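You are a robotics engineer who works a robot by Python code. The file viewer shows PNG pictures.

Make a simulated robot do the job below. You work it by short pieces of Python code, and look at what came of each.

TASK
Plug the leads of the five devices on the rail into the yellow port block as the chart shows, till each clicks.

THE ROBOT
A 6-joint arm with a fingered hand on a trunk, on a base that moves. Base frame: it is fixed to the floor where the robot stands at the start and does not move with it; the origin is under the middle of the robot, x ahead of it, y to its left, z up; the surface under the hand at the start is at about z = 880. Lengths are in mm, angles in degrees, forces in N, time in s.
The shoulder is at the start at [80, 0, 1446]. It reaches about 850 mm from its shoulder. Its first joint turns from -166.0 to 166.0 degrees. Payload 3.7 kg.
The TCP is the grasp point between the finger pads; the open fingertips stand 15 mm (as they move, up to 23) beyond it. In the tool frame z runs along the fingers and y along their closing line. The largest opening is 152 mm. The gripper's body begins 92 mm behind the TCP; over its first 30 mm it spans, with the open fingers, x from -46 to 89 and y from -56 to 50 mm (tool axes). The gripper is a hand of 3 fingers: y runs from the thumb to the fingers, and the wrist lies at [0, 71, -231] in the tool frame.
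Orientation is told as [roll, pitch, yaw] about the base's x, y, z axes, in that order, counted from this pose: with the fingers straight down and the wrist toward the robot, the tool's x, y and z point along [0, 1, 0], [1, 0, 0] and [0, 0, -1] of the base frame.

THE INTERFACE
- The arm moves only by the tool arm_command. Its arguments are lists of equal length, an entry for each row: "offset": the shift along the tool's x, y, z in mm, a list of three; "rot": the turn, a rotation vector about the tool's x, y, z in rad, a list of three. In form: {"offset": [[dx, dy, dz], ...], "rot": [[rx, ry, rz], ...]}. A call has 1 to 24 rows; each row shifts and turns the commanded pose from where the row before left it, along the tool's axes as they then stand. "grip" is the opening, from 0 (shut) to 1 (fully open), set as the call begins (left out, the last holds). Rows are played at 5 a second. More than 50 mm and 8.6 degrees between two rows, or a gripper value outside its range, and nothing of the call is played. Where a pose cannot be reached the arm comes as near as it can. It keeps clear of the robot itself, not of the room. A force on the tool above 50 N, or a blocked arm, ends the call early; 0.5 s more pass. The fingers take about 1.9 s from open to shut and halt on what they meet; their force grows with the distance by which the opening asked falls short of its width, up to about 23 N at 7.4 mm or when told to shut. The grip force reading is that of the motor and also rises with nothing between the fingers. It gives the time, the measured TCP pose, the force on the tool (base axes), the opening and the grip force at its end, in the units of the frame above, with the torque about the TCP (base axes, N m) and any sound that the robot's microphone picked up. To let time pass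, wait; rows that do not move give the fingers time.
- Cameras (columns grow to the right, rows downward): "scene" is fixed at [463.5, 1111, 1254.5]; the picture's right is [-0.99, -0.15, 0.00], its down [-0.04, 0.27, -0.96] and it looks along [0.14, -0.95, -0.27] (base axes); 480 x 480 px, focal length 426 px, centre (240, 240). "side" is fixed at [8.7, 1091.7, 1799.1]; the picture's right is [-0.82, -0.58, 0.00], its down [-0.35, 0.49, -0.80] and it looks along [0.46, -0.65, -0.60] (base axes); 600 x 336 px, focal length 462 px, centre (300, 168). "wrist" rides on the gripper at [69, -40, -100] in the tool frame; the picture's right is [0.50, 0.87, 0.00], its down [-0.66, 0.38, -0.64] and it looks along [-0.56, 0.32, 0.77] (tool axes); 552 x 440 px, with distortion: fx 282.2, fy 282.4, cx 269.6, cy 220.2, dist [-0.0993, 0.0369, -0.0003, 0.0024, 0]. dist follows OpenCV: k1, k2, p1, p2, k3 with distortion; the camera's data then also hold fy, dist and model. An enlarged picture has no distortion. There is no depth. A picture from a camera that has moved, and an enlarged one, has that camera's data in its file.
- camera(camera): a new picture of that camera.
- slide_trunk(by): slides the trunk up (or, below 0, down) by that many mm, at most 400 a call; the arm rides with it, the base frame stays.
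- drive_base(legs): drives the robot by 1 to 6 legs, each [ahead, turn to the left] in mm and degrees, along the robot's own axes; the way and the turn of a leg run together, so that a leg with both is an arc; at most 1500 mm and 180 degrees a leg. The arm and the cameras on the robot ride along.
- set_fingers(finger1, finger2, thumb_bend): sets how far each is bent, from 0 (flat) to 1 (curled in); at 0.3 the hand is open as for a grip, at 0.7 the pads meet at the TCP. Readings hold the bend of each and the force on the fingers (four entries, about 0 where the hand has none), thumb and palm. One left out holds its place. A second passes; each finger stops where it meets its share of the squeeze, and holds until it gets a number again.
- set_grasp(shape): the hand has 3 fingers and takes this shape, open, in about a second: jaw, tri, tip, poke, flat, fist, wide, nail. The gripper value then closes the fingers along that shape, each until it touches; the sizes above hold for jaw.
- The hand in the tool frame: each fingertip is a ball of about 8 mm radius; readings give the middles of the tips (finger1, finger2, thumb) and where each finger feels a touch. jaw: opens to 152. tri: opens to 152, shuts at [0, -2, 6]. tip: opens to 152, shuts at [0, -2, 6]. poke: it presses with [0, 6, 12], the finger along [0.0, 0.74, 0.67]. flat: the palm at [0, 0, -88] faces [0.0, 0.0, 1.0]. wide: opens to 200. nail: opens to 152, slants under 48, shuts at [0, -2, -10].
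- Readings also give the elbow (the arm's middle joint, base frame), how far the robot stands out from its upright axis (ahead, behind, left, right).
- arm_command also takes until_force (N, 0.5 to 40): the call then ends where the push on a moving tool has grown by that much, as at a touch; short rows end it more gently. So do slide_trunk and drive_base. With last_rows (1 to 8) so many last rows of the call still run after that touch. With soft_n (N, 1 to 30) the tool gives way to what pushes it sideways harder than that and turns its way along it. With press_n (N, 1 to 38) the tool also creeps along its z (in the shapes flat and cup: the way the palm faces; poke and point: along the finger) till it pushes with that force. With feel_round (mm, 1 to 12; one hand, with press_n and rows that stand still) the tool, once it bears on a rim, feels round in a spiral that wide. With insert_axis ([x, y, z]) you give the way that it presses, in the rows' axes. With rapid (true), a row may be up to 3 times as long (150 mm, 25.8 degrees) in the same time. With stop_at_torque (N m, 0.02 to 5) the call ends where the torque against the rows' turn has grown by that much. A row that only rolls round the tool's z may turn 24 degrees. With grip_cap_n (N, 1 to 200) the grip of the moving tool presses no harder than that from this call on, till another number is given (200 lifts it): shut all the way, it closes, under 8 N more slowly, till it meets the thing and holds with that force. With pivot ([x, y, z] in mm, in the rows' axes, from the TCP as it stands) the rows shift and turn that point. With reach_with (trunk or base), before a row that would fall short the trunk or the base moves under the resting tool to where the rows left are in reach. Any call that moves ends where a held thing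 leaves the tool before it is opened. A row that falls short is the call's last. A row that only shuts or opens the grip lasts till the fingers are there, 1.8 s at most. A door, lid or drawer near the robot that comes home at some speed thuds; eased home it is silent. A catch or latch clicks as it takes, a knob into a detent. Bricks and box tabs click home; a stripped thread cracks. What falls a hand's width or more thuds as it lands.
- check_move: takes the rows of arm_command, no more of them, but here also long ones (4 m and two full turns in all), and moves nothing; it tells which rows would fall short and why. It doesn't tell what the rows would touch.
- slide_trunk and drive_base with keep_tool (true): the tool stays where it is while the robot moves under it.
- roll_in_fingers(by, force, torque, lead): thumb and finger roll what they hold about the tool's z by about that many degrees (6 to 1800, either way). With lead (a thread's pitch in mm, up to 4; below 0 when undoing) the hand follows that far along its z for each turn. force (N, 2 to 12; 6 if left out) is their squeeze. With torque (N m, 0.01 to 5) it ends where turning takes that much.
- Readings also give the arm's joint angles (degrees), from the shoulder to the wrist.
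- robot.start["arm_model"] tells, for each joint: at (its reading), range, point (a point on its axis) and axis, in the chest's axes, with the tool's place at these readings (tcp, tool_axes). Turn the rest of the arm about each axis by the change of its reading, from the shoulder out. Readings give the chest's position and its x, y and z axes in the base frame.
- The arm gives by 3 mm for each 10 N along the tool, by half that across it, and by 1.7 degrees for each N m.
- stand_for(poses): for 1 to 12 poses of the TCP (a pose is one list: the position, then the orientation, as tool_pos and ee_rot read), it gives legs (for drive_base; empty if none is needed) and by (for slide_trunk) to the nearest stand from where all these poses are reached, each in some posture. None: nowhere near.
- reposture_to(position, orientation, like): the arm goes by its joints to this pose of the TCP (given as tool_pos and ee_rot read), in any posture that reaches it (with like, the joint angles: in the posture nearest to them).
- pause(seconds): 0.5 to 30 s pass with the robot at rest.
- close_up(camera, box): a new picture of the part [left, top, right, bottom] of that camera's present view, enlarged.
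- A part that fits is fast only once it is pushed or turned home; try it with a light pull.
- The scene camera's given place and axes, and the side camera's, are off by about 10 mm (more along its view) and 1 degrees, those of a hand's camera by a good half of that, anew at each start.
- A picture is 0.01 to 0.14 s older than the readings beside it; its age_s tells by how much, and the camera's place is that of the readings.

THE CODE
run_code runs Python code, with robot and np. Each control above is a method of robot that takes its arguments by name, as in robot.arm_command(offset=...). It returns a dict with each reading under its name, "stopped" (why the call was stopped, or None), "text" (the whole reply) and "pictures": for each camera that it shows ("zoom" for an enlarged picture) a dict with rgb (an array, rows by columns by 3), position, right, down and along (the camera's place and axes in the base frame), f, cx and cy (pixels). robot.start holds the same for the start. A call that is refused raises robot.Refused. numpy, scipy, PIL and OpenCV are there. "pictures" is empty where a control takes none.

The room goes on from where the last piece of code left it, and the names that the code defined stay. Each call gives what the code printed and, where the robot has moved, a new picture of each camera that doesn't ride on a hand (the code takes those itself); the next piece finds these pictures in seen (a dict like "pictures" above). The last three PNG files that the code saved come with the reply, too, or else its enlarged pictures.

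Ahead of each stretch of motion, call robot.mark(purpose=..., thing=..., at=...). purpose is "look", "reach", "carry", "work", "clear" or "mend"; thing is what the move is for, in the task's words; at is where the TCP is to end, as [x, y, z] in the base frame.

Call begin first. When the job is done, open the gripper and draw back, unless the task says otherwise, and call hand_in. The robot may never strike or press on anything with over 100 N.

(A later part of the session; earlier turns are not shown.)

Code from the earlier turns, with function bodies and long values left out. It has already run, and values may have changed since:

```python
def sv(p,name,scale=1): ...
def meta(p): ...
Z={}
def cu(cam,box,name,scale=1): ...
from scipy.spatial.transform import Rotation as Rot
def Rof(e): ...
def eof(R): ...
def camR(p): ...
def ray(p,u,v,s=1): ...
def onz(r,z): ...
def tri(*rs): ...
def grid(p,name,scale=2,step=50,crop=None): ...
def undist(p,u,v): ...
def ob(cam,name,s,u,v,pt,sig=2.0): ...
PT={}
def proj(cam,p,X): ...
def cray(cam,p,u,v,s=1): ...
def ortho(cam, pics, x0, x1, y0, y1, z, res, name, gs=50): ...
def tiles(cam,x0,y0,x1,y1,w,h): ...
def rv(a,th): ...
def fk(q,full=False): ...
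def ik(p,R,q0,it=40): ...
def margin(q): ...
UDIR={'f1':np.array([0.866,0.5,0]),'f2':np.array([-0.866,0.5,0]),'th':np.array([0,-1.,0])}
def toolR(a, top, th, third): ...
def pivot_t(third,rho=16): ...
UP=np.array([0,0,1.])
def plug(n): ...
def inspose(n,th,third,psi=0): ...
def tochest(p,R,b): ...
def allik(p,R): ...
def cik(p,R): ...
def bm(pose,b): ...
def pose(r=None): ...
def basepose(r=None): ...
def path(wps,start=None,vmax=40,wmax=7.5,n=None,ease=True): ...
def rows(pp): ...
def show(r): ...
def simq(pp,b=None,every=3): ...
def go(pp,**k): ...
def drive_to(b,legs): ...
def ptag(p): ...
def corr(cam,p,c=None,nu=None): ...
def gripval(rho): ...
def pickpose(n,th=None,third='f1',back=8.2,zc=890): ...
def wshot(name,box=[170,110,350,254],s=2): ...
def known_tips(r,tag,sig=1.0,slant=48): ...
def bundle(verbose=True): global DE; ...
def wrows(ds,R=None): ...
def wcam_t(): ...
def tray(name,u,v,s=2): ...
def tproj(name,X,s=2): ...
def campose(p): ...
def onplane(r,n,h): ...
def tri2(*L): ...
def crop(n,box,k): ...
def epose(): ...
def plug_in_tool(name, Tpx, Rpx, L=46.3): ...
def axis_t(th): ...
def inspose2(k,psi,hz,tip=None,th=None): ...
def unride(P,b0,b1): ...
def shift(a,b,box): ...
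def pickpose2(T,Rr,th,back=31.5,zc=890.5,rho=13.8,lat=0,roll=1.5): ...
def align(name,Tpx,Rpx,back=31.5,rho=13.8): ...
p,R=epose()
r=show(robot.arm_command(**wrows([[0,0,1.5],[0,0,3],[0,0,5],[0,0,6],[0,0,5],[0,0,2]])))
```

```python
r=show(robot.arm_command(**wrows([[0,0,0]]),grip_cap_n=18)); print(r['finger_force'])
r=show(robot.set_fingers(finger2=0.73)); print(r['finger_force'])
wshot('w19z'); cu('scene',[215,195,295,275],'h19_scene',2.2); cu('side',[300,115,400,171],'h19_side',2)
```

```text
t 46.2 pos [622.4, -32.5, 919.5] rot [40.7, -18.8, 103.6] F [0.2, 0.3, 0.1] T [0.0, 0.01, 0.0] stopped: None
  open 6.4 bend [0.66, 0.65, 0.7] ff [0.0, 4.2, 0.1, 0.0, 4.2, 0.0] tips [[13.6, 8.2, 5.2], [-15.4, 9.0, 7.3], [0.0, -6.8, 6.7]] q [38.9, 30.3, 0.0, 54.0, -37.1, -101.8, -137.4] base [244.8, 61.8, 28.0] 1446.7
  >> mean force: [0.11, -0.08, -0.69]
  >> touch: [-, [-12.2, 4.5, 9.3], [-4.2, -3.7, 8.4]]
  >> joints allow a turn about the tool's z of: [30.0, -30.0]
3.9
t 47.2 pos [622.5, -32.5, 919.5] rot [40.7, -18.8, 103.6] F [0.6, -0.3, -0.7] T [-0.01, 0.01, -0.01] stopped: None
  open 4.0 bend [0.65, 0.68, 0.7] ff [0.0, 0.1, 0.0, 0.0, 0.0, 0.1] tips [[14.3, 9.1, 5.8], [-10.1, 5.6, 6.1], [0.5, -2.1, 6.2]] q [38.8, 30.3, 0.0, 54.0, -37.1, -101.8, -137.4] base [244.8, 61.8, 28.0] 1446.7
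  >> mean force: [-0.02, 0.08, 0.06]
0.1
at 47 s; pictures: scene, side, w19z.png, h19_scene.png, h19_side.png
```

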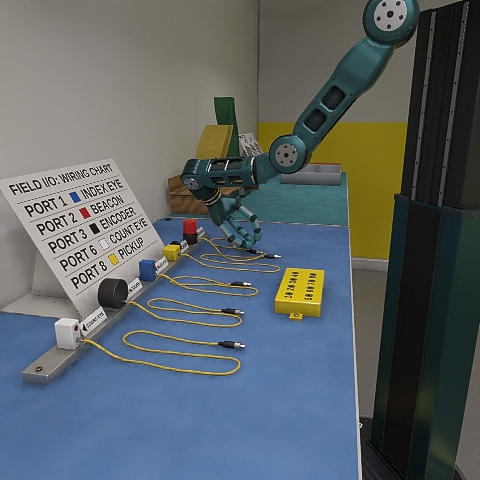

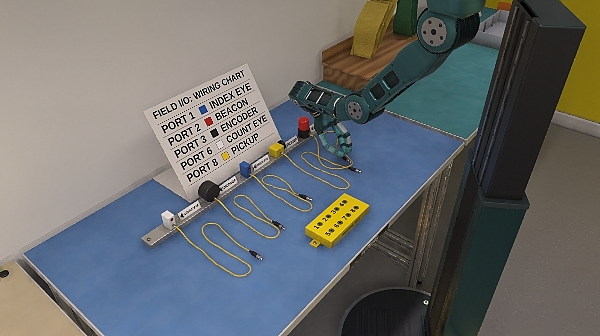

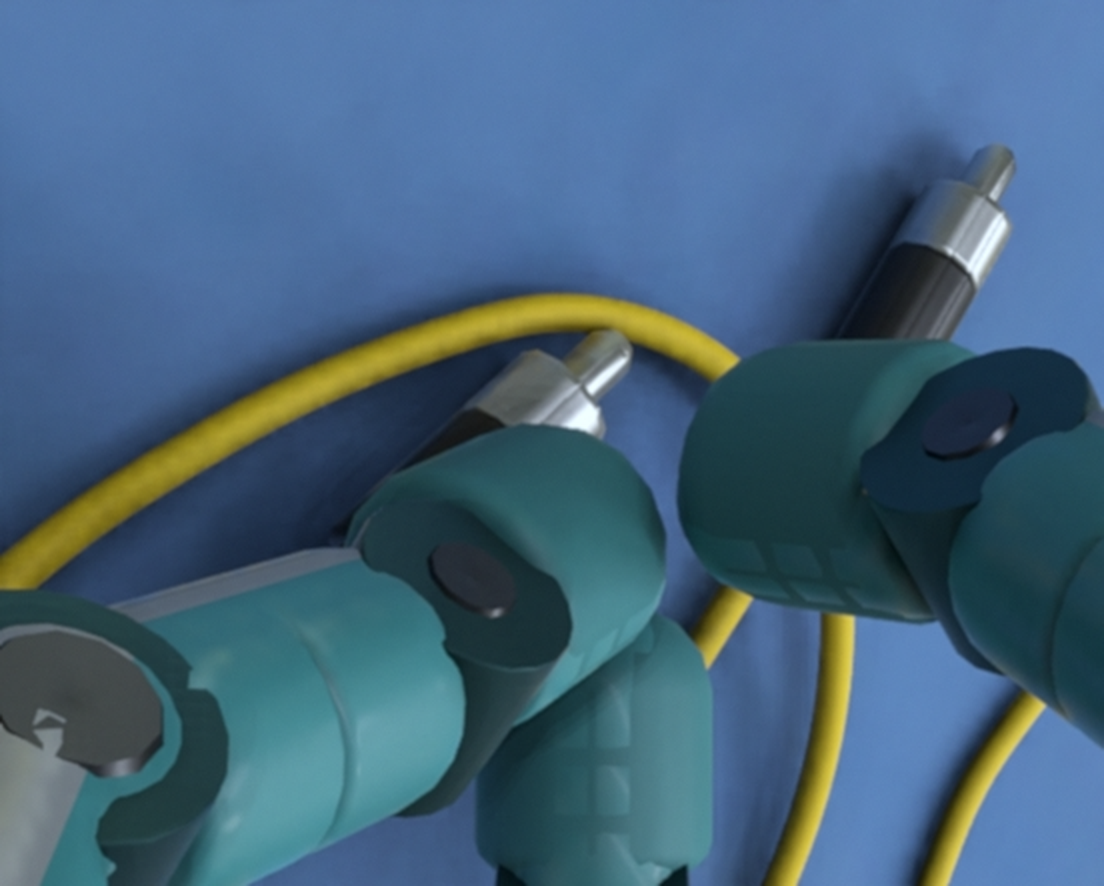

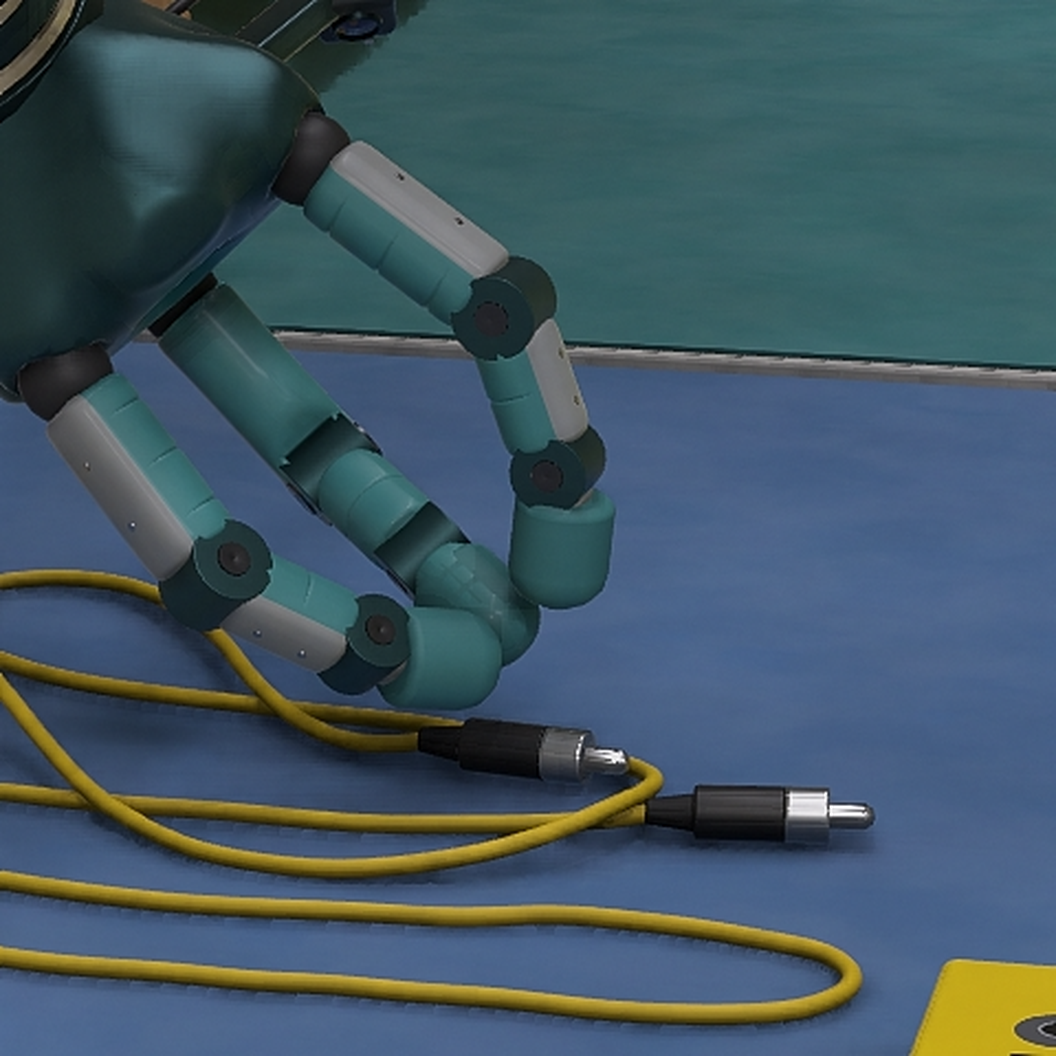

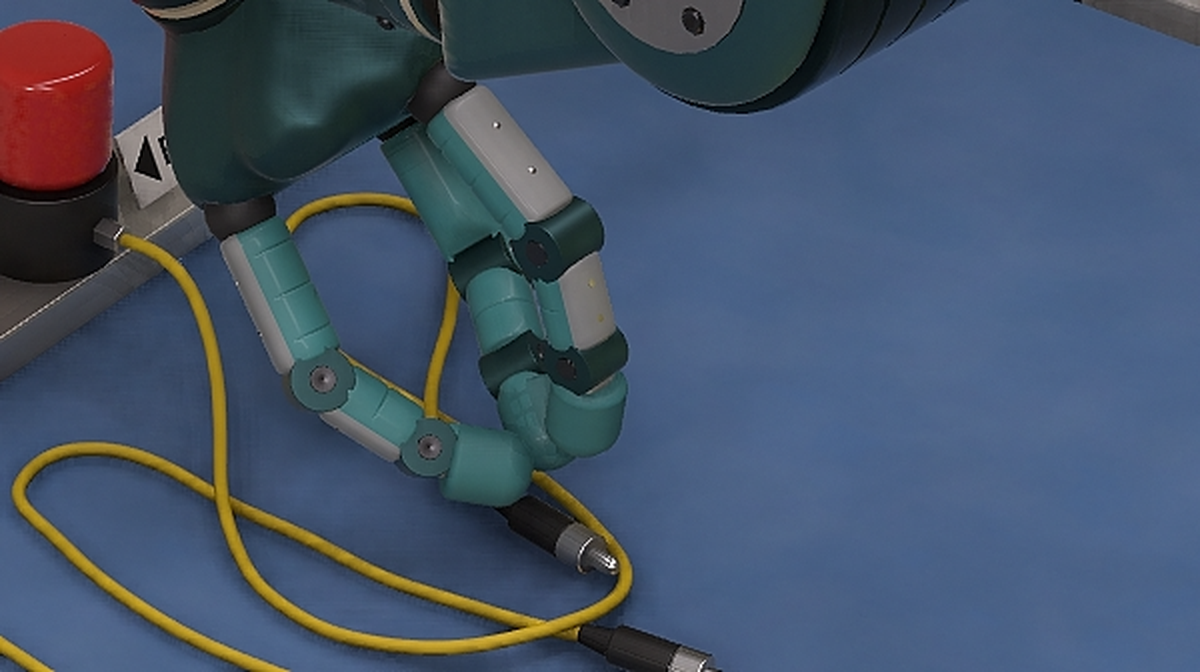

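```python
print('T',tri2(('scene','h19_scene',628,763,2.2),('side','h19_side',615,568,2)),tri2(('scene','h19_scene',628,763,2.2),('wrist','w19z',620,339,2)))
print('R',onz(cray('scene',Z['h19_scene'],420,740,2.2),886.8))
for uv in [(540,304),(580,309),(620,318),(660,337),(700,361),(400,345),(300,395),(200,455),(100,520)]: print(uv,onz(cray('wrist',Z['w19z'],*uv,2),883.2))
ortho('wrist',[Z['w19z']],560,660,-80,20,883.2,9,'top4.png',10)
```

```text
T (array([588.18, -26.17, 886.94]), [np.float64(0.022228618517558432), np.float64(0.02222861851748075)]) (array([587.86, -27.63, 886.63]), [np.float64(0.4779530487462013), np.float64(0.477953048746056)])
R [634.1  -36.05 886.8 ]
(540, 304) [589.71 -35.58 883.2 ]
(580, 309) [586.82 -31.55 883.2 ]
(620, 318) [584.14 -27.11 883.2 ]
(660, 337) [582.13 -21.8  883.2 ]
(700, 361) [580.43 -15.91 883.2 ]
(400, 345) [603.29 -45.17 883.2 ]
(300, 395) [613.67 -50.26 883.2 ]
(200, 455) [624.1  -54.49 883.2 ]
(100, 520) [634.27 -58.19 883.2 ]
at 47 s; pictures: top4.png
```

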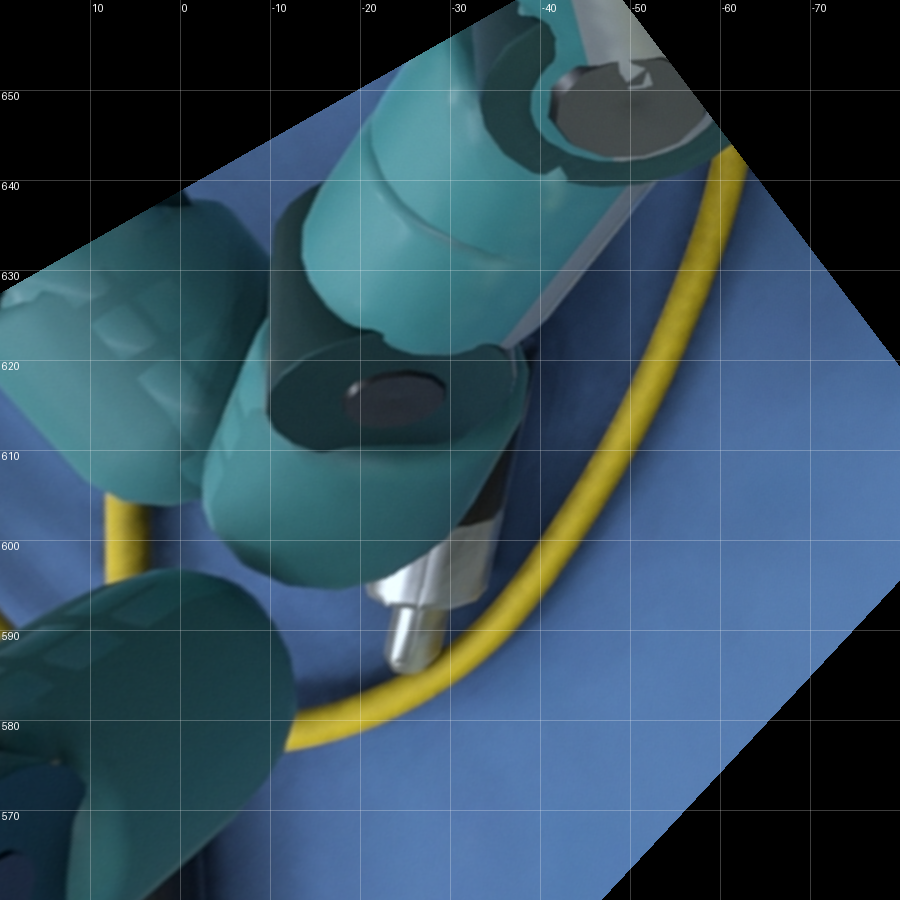

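```python
def bend_of(rho): return 0.7-(rho-8)/190
def tippose(T,Rr,th=4,rho3=27.7,ahead=0.3,zc=901,lat=0,roll=0):
    T=np.array(T,float);a=T-np.array(Rr,float);a[2]=0;a/=np.linalg.norm(a); side=np.cross(a,UP)
    top=UP*np.cos(np.radians(roll))+side*np.sin(np.radians(roll))
    R=toolR(a,top,th,'f1'); g=T+a*ahead+side*lat; g[2]=zc
    return g-R@(UDIR['f1']*rho3+6*UP),R
TP=tippose([588.1,-26.2,886.8],[634.1,-36.0,886.8],zc=902); print(TP[0])
robot.mark(purpose='mend',thing="beacon's plug",at=[float(v) for v in TP[0]-8*UP])
r=show(robot.set_fingers(finger1=bend_of(27.7),finger2=bend_of(17.5),thumb_bend=bend_of(17.5)))
p,R=epose()
mid=((p+TP[0])/2+6*UP,Rot.from_matrix([R,TP[1]]).mean().as_matrix())
pp=path([mid,TP],start=(p,R),vmax=14,wmax=6); simq(pp,every=4)
r=go(pp,grip_cap_n=10)
wshot('w20z',box=[150,100,390,292]); cu('scene',[215,195,295,275],'h20_scene',2.2); cu('side',[300,115,400,171],'h20_side',2)
p,R=epose(); print(p,[p+R@np.array(f) for f in r['fingertips']])
```

```text
[615.24 -31.98 906.05]
t 48.2 pos [622.4, -32.5, 919.5] rot [40.7, -18.8, 103.6] F [0.1, -0.1, -0.4] T [0.02, 0.02, 0.03] stopped: None
  open 25.1 bend [0.59, 0.65, 0.65] ff [0.0, 0.0, 0.1, 0.0, 0.1, 0.0] tips [[24.7, 13.4, 6.1], [-14.6, 9.9, 5.9], [-0.1, -17.6, 6.3]] q [38.8, 30.3, 0.0, 54.0, -37.1, -101.8, -137.4] base [244.8, 61.8, 28.0] 1446.7
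  >> mean force: [0.13, -0.04, 0.12]
    0 [621.55 -32.3  919.54] 13 [  39   30   54  -37 -102 -137]
    4 [619.15 -32.18 919.1 ] 14 [  39   18   81  -36 -101 -136]
    8 [616.14 -32.03 911.23] 24 [  41    5  100  -34  -91 -129]
    10 [615.24 -31.98 906.05] 29 [  41    1  104  -34  -86 -125]
t 50.4 pos [615.9, -31.3, 906.8] rot [3.4, -2.1, 108.1] F [0.4, 1.3, -0.2] T [0.05, 0.03, 0.03] stopped: None
  open 25.6 bend [0.59, 0.65, 0.65] ff [0.1, 0.0, 0.1, 0.0, 0.0, 0.1] tips [[25.1, 13.9, 6.4], [-14.6, 9.9, 5.9], [0.6, -18.2, 6.6]] q [40.9, 0.9, 0.0, 103.9, -33.5, -86.3, -125.5] base [244.8, 61.8, 28.0] 1446.7
  >> joints allow a turn about the tool's z of: [50.0, -40.0]
[615.76 -31.63 906.77] [array([587.22, -26.15, 902.37]), array([626.14, -17.58, 900.39]), array([620.39, -49.  , 899.56])]
at 50 s; pictures: scene, side, w20z.png, h20_scene.png, h20_side.png
```

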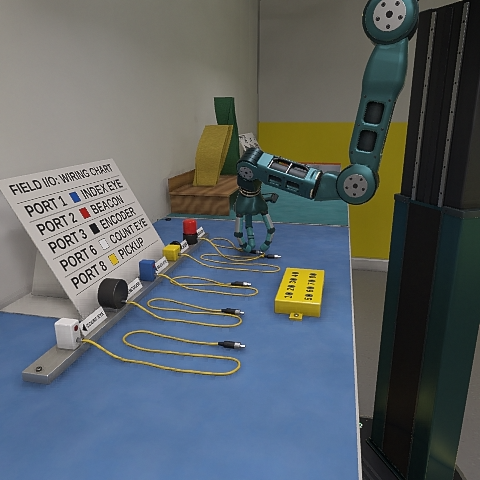

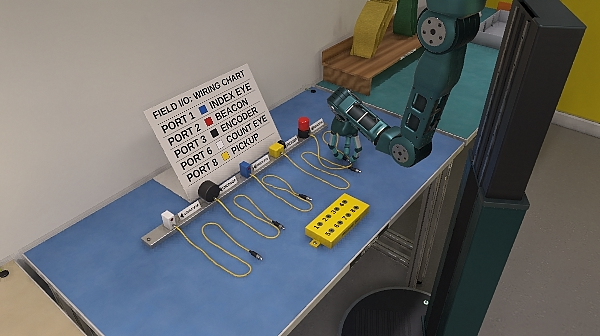

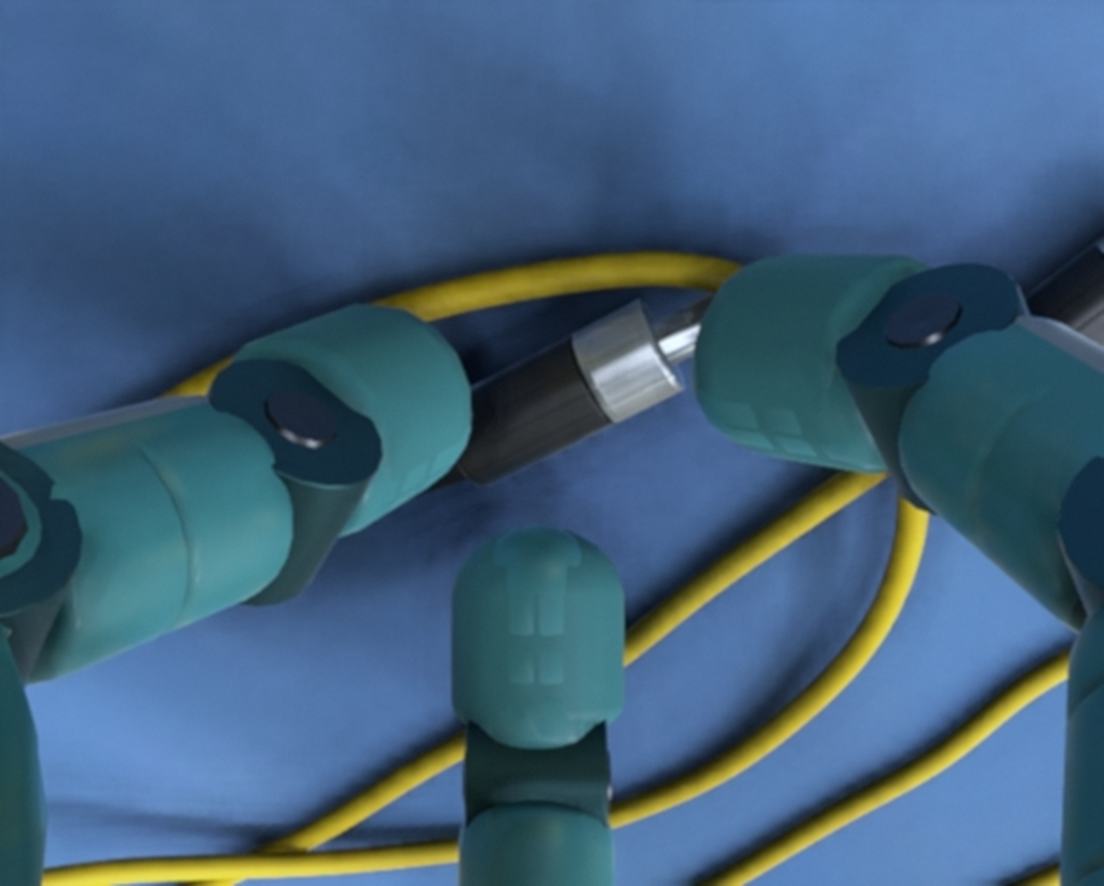

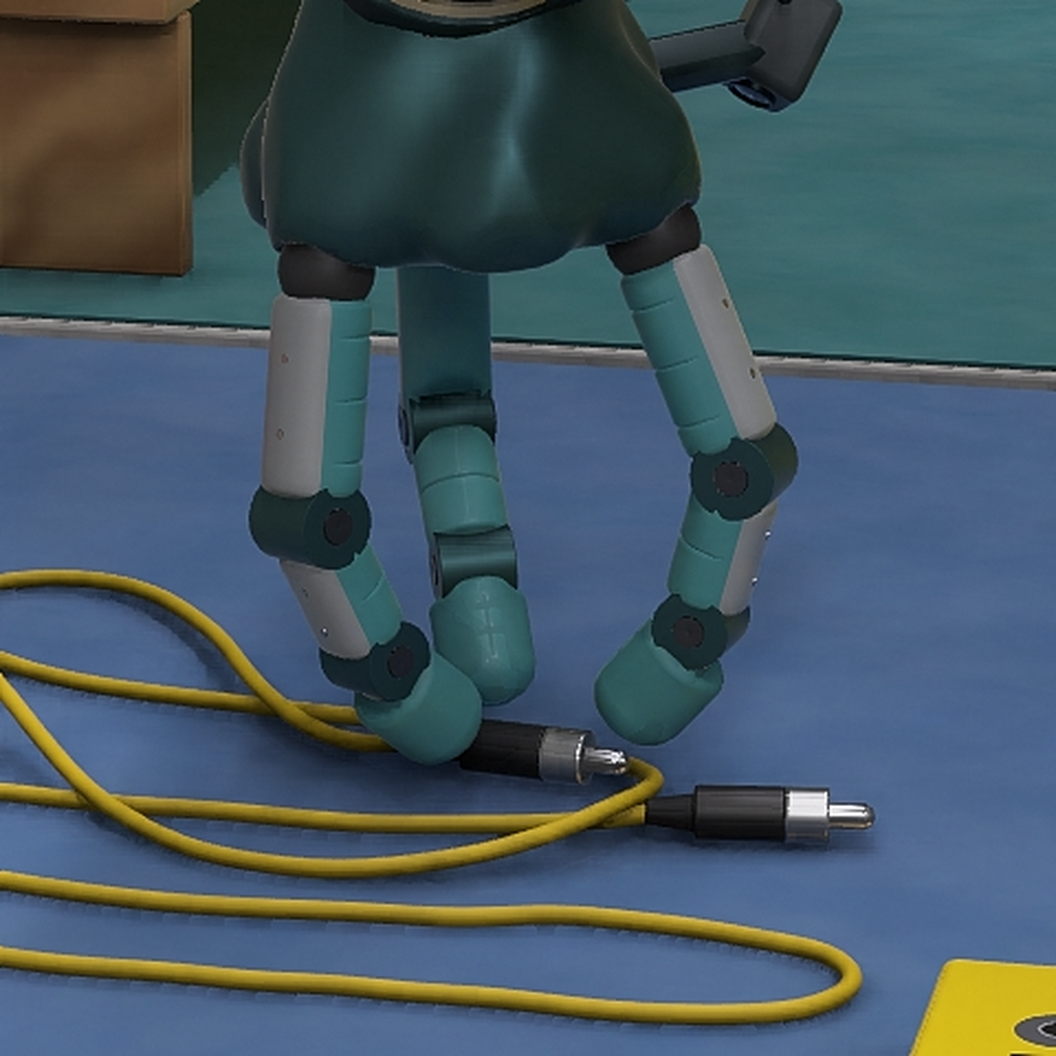

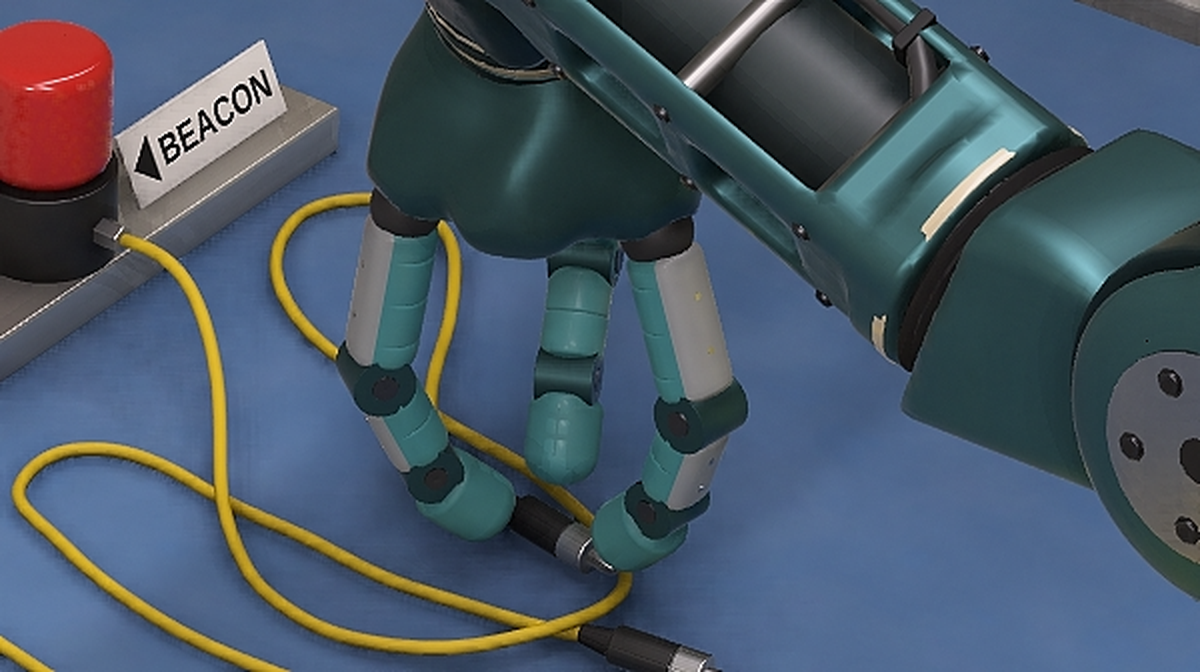

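```python
F1=tri2(('scene','h20_scene',644,694,2.2),('side','h20_side',631,531,2)); print('f1 cap',F1)
F2=tri2(('scene','h20_scene',431,712,2.2),('side','h20_side',478,503,2)); print('f2 cap',F2)
TT=tri2(('scene','h20_scene',486,659,2.2),('side','h20_side',564,450,2)); print('th cap',TT)
p,R=epose(); upt=R.T@UP
Sh=onplane(tray('w20z',661,344),upt,886.8-p[2]); Bb=onplane(tray('w20z',591,380),upt,886.8-p[2]); 
w=np.array([-0.5,0.866,0]); u=UDIR['f1']
print('shoulder u,w',Sh@u,Sh@w,'boundary',Bb@u,Bb@w, 'world',p+R@Sh,p+R@Bb)
f=np.array(r['fingertips'][0]); print('f1 ahead of shoulder',(f-Sh)@axis_t(4))
Tn=np.array([588.18,-26.17,886.9]);a=np.array([-0.978,0.209,0]);side=np.cross(a,UP)
for nm,X in (('f1',F1[0]),('f2',F2[0]),('th',TT[0])): print(nm,(X-Tn)@a,(X-Tn)@side,X[2])
```

```text
f1 cap (array([584.43, -25.75, 902.11]), [np.float64(0.5921168764455943), np.float64(0.5921168764455303)])
f2 cap (array([628.4 , -16.85, 898.81]), [np.float64(0.7833001153392608), np.float64(0.7833001153393995)])
th cap (array([621.18, -51.49, 900.22]), [np.float64(0.9471373542717033), np.float64(0.947137354271764)])
shoulder u,w 16.18406371999834 -1.450933177114111 boundary 6.875170598627483 -1.560506195817708 world [598.24 -29.39 886.8 ] [607.35 -31.42 886.8 ]
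f1 ahead of shoulder 11.44376396188778
f1 3.7507086318294927 -0.3720785877921682 902.1133914021965
f2 -37.38485155647511 17.516080765246794 898.8106495597983
th -37.57071996634228 -17.869456283572543 900.2159696616834
at 50 s; pictures: none, as the robot has not moved
```

```python
d=-a*1.2+side*0.3
r=show(robot.arm_command(**wrows([[d[0],d[1],-2],[0,0,-2],[0,0,-1.2]]+[[0,0,-0.8]]*9,),until_force=5))
wshot('w21z',box=[150,100,390,292]); cu('scene',[215,195,295,275],'h21_scene',2.2); cu('side',[300,115,400,171],'h21_side',2)
p,R=epose(); print(p,[p+R@np.array(f) for f in r['fingertips']])
```

```text
t 52.9 pos [616.2, -32.0, 897.1] rot [3.7, -2.1, 108.1] F [-0.7, 0.2, -0.1] T [-0.03, 0.0, -0.01] stopped: stopped in row 10: the force on the tool changed by as much as was asked; the commanded pose now lies on the row's line, as far along as the tool got
  open 26.3 bend [0.59, 0.65, 0.65] ff [0.1, 0.1, 0.1, 0.0, 0.0, 0.0] tips [[26.2, 15.1, 5.4], [-14.6, 9.9, 5.9], [0.6, -18.2, 6.6]] q [40.9, 1.0, 0.0, 102.3, -33.7, -85.1, -124.7] base [244.8, 61.8, 28.0] 1446.6
  >> joints allow a turn about the tool's z of: [50.0, -40.0]
  >> stopped in row 10: the force on the tool changed by as much as was asked; the commanded pose now lies on the row's line, as far along as the tool got
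[616.75 -32.11 898.76] [array([586.84, -25.86, 895.56]), array([627.1 , -18.06, 892.32]), array([621.36, -49.48, 891.55])]
at 53 s; pictures: scene, side, w21z.png, h21_scene.png, h21_side.png
```

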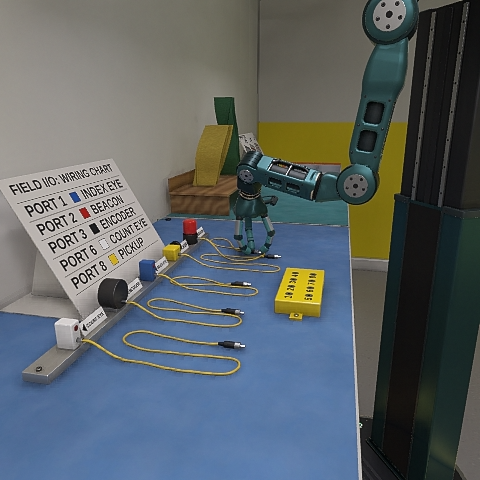

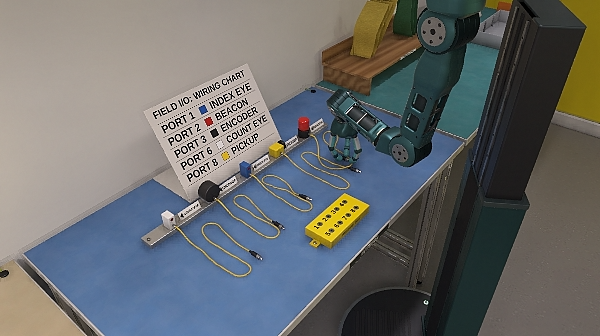

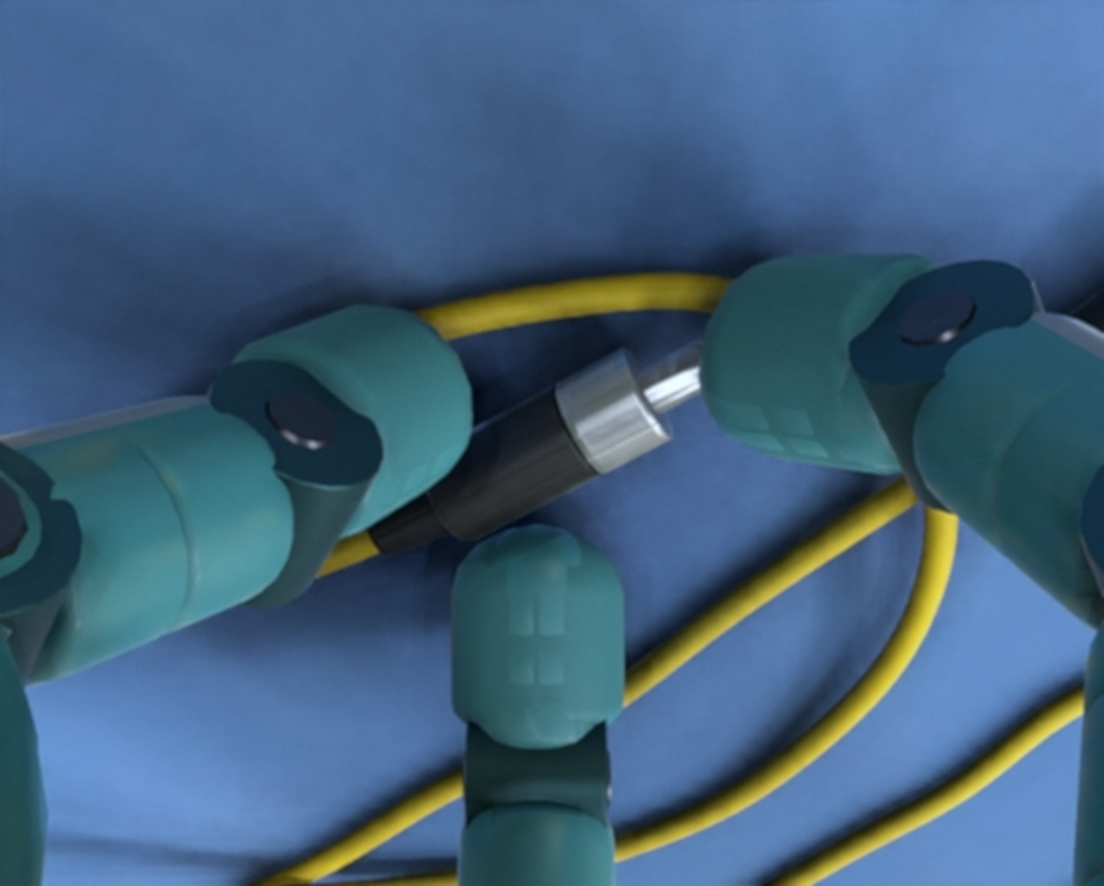

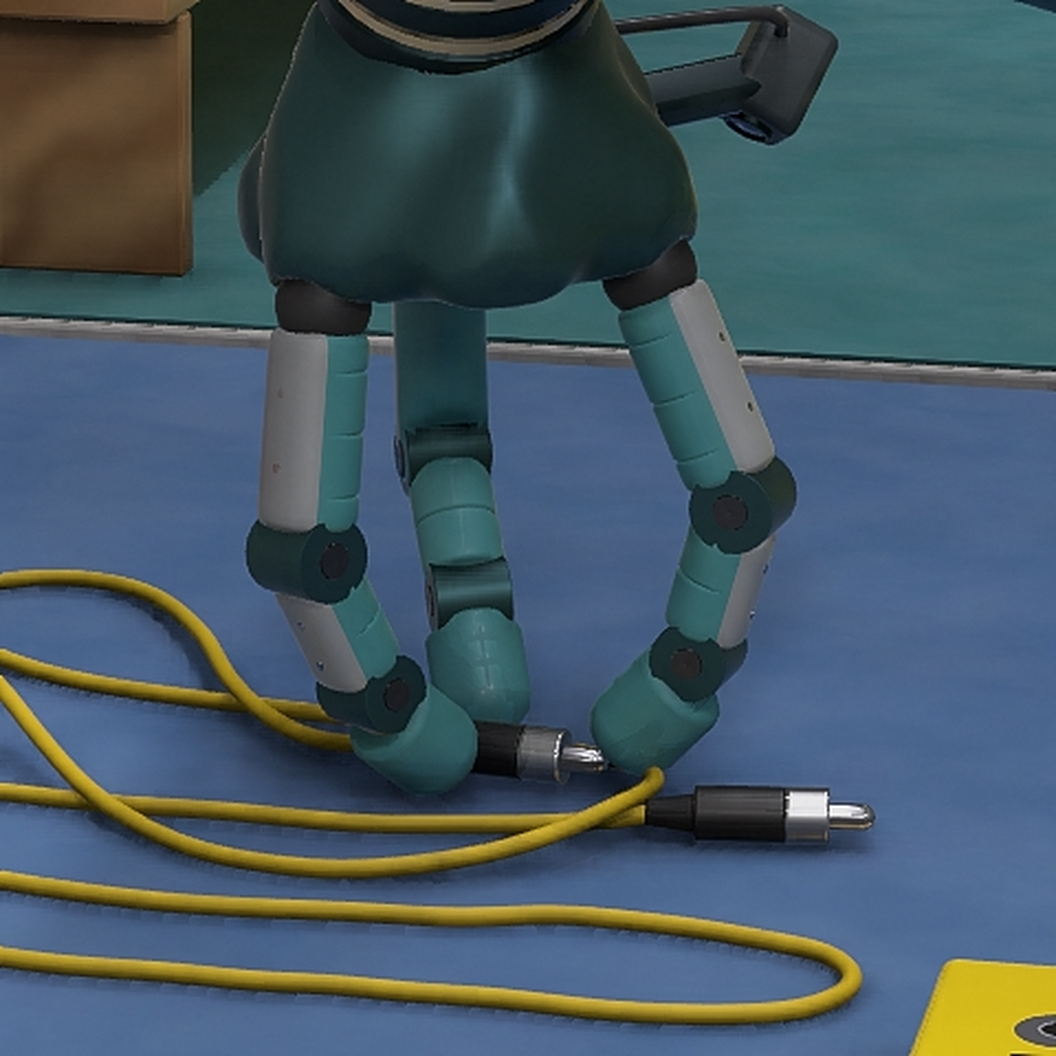

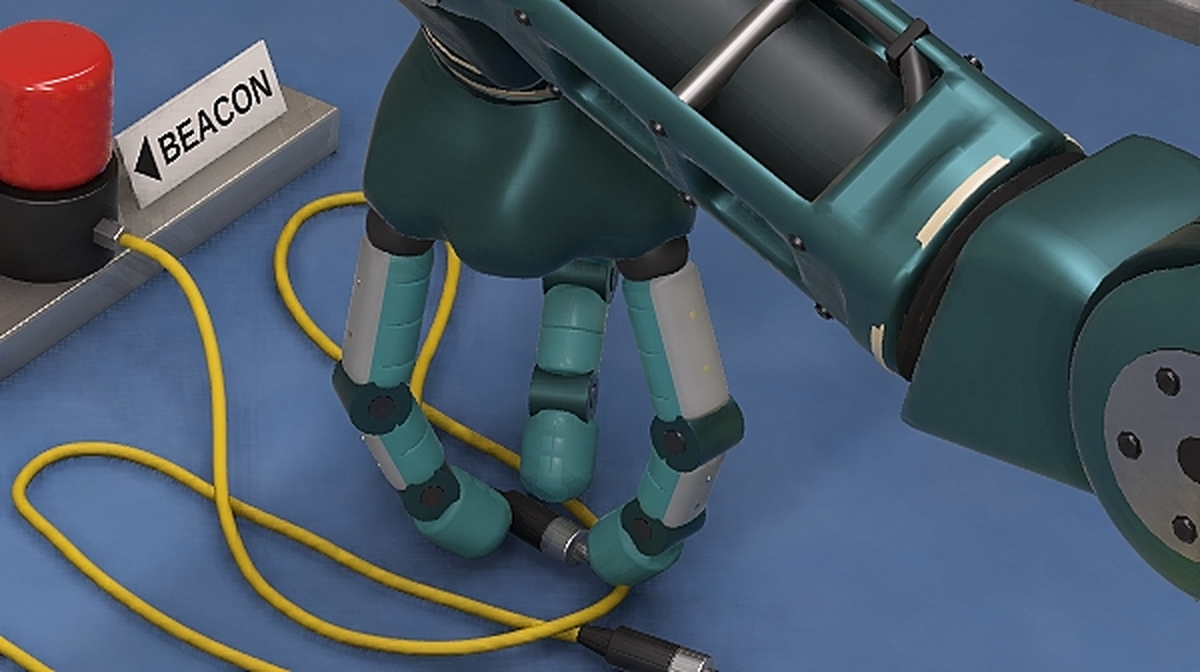

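```python
T21=tri2(('scene','h21_scene',606,758,2.2),('side','h21_side',594,558,2)); print(T21)
p,R=epose(); upt=R.T@UP
Sh=onplane(tray('w21z',649,393),upt,886.8-p[2]); Rr=onplane(tray('w21z',374,542),upt,886.8-p[2]); print(p+R@Sh,p+R@Rr,np.linalg.norm(Sh-Rr))
a21=R@(Sh-Rr);a21[2]=0;a21/=np.linalg.norm(a21); Tw=p+R@Sh+a21*9.7; print(Tw,np.degrees(np.arctan2(-a21[1],-a21[0])))
Tw=Tw+np.cross(a21,UP)*1.7
TP=tippose(Tw,Tw-a21*46,th=10,rho3=24.3,ahead=-2.7,zc=901.5); print(TP[0])
pp=path([(p+np.array([0.5,0,6.5]),R),TP],start=(p,R),n=5); simq(pp,every=9)
r=go(pp)
r=show(robot.set_fingers(finger1=0.617))
wshot('w22z',box=[150,100,390,292]); cu('scene',[215,195,295,275],'h22_scene',2.2); cu('side',[300,115,400,171],'h22_side',2)
p,R=epose(); print(p,[p+R@np.array(f) for f in r['fingertips']])
```

```text
(array([593.1 , -23.49, 889.19]), [np.float64(0.7208206462801643), np.float64(0.7208206462802812)])
[602.1  -30.11 886.8 ] [639.54 -37.16 886.8 ] 38.097438650199486
[592.57 -28.31 886.8 ] -10.66799125920466
[620.08 -31.77 903.19]
    0 [616.75 -32.11 898.76] 30 [  41    1  102  -34  -85 -125]
    5 [620.08 -31.77 903.19] 26 [  41    5   98  -33  -89 -129]
t 54.4 pos [621.3, -32.1, 902.6] rot [8.5, -5.0, 108.7] F [-0.2, -0.6, 0.4] T [0.0, 0.0, 0.02] stopped: None
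  open 27.0 bend [0.59, 0.65, 0.65] ff [0.1, 0.0, 0.1, 0.0, 0.0, 0.0] tips [[26.2, 15.1, 5.4], [-14.6, 9.9, 5.9], [0.6, -18.2, 6.6]] q [40.5, 5.4, 0.0, 98.1, -33.4, -89.7, -128.5] base [244.8, 61.8, 28.0] 1446.7
  >> joints allow a turn about the tool's z of: [40.0, -40.0]
t 55.3 pos [621.1, -32.1, 902.4] rot [8.5, -5.0, 108.7] F [-0.3, -0.5, 0.4] T [0.02, -0.02, -0.01] stopped: None
  open 22.6 bend [0.61, 0.65, 0.65] ff [0.1, 0.0, 0.0, 0.0, 0.0, 0.1] tips [[22.3, 13.4, 6.6], [-14.6, 9.9, 5.9], [0.6, -18.2, 6.6]] q [40.6, 5.3, 0.0, 98.2, -33.4, -89.7, -128.5] base [244.8, 61.8, 28.0] 1446.7
  >> mean force: [0.01, -0.07, -0.02]
[621.26 -31.42 903.31] [array([595.08, -25.89, 901.23]), array([630.73, -17.07, 896.22]), array([625.41, -48.57, 895.32])]
at 55 s; pictures: scene, side, w22z.png, h22_scene.png, h22_side.png
```

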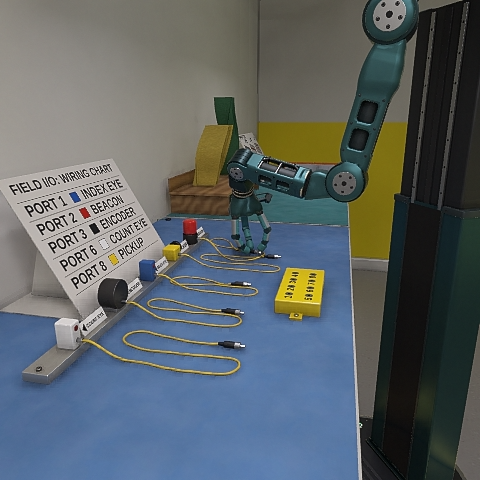

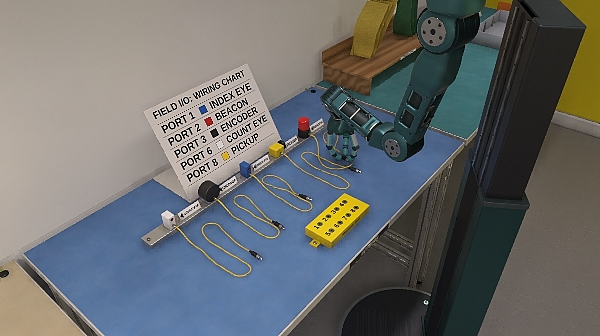

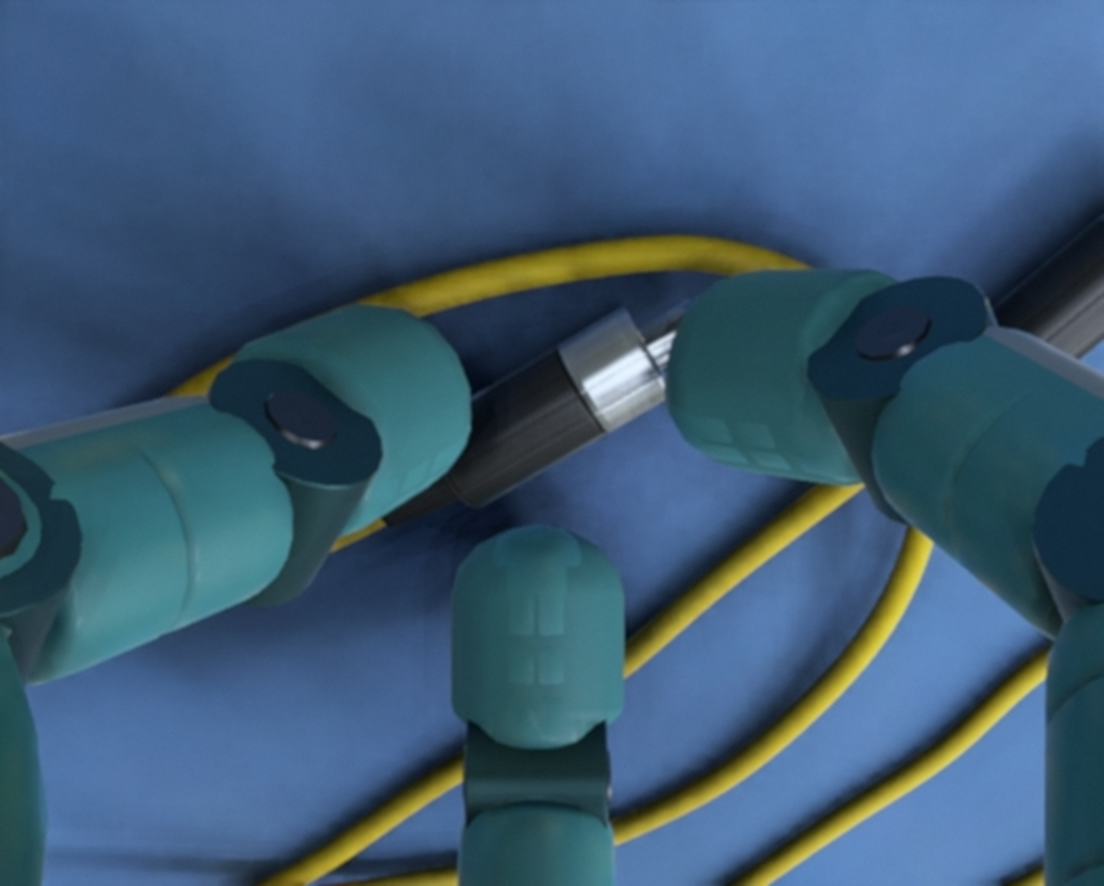

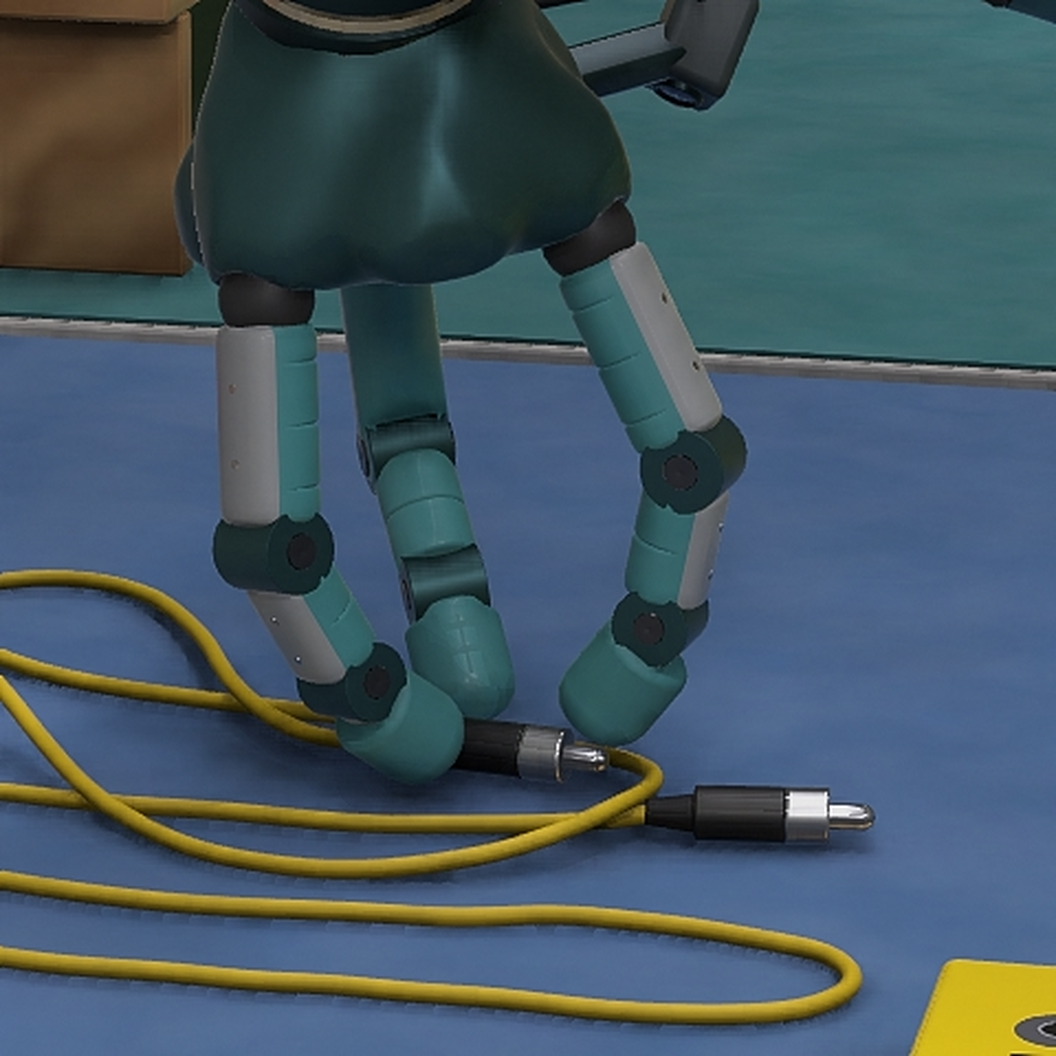

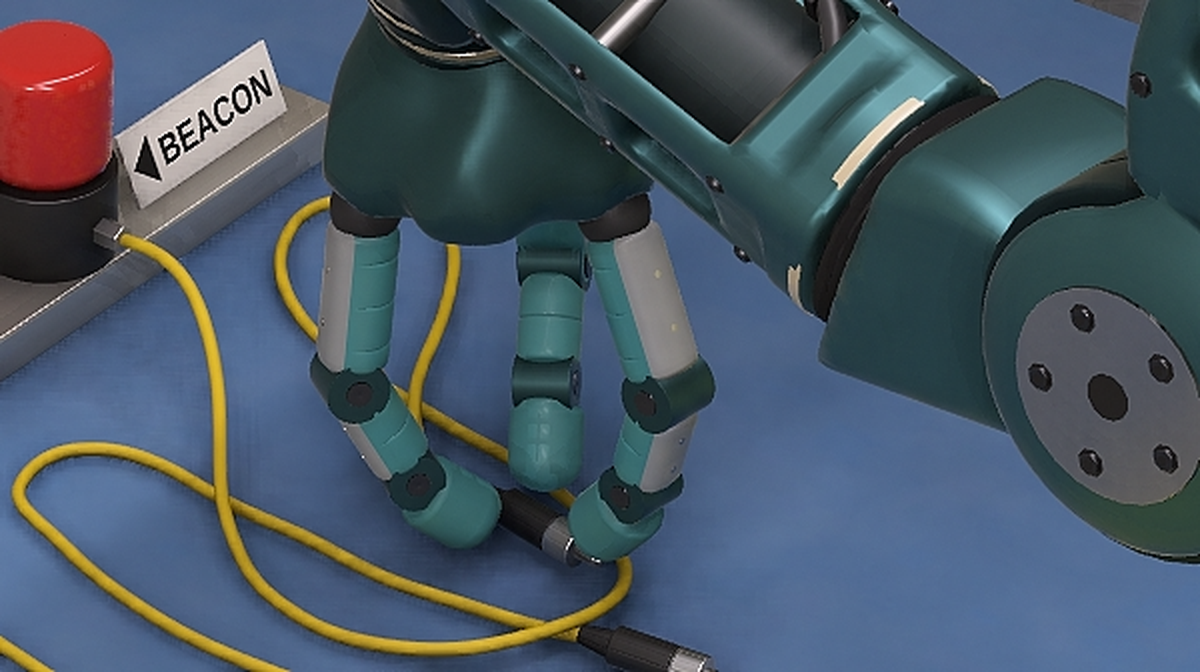

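```python
F1=tri2(('scene','h22_scene',609,692,2.2),('side','h22_side',608,520,2)); Tn=onz(cray('scene',Z['h22_scene'],608,758,2.2),886.9)
p,R=epose(); upt=R.T@UP
Sh=onplane(tray('w22z',644,353),upt,886.8-p[2]); Bb=onplane(tray('w22z',579,391),upt,886.8-p[2]); 
print(F1,Tn,'w',Sh@w,Bb@w,'f1 ahead',(np.array(r['fingertips'][0])-Sh)@axis_t(10))
r=show(robot.arm_command(**wrows([[0,0,-1.5],[0,0,-1.0],[0,0,-0.8],[0,0,-0.7]])))
wshot('w23z',box=[150,100,390,292]); cu('scene',[215,195,295,275],'h23_scene',2.2)
```

```text
(array([592.05, -26.41, 902.13]), [np.float64(0.4255910005469896), np.float64(0.42559100054741267)]) [592.74 -29.05 886.9 ] w -2.4488074200591736 -2.505491784831292 f1 ahead 9.311742348417212
t 56.3 pos [619.8, -30.9, 898.7] rot [8.5, -5.0, 108.7] F [-0.3, 0.8, 0.2] T [-0.01, -0.01, 0.02] stopped: None
  open 22.9 bend [0.61, 0.65, 0.65] ff [0.6, 0.1, 0.0, 0.0, 0.0, 0.1] tips [[22.3, 13.4, 6.6], [-14.6, 9.9, 5.9], [0.6, -18.2, 6.6]] q [40.6, 5.2, 0.0, 97.5, -33.4, -89.0, -128.1] base [244.8, 61.8, 28.0] 1446.7
  >> touch: [[21.8, 10.5, 16.2], -, -]
  >> joints allow a turn about the tool's z of: [50.0, -40.0]
at 57 s; pictures: scene, side, w23z.png, h23_scene.png
```

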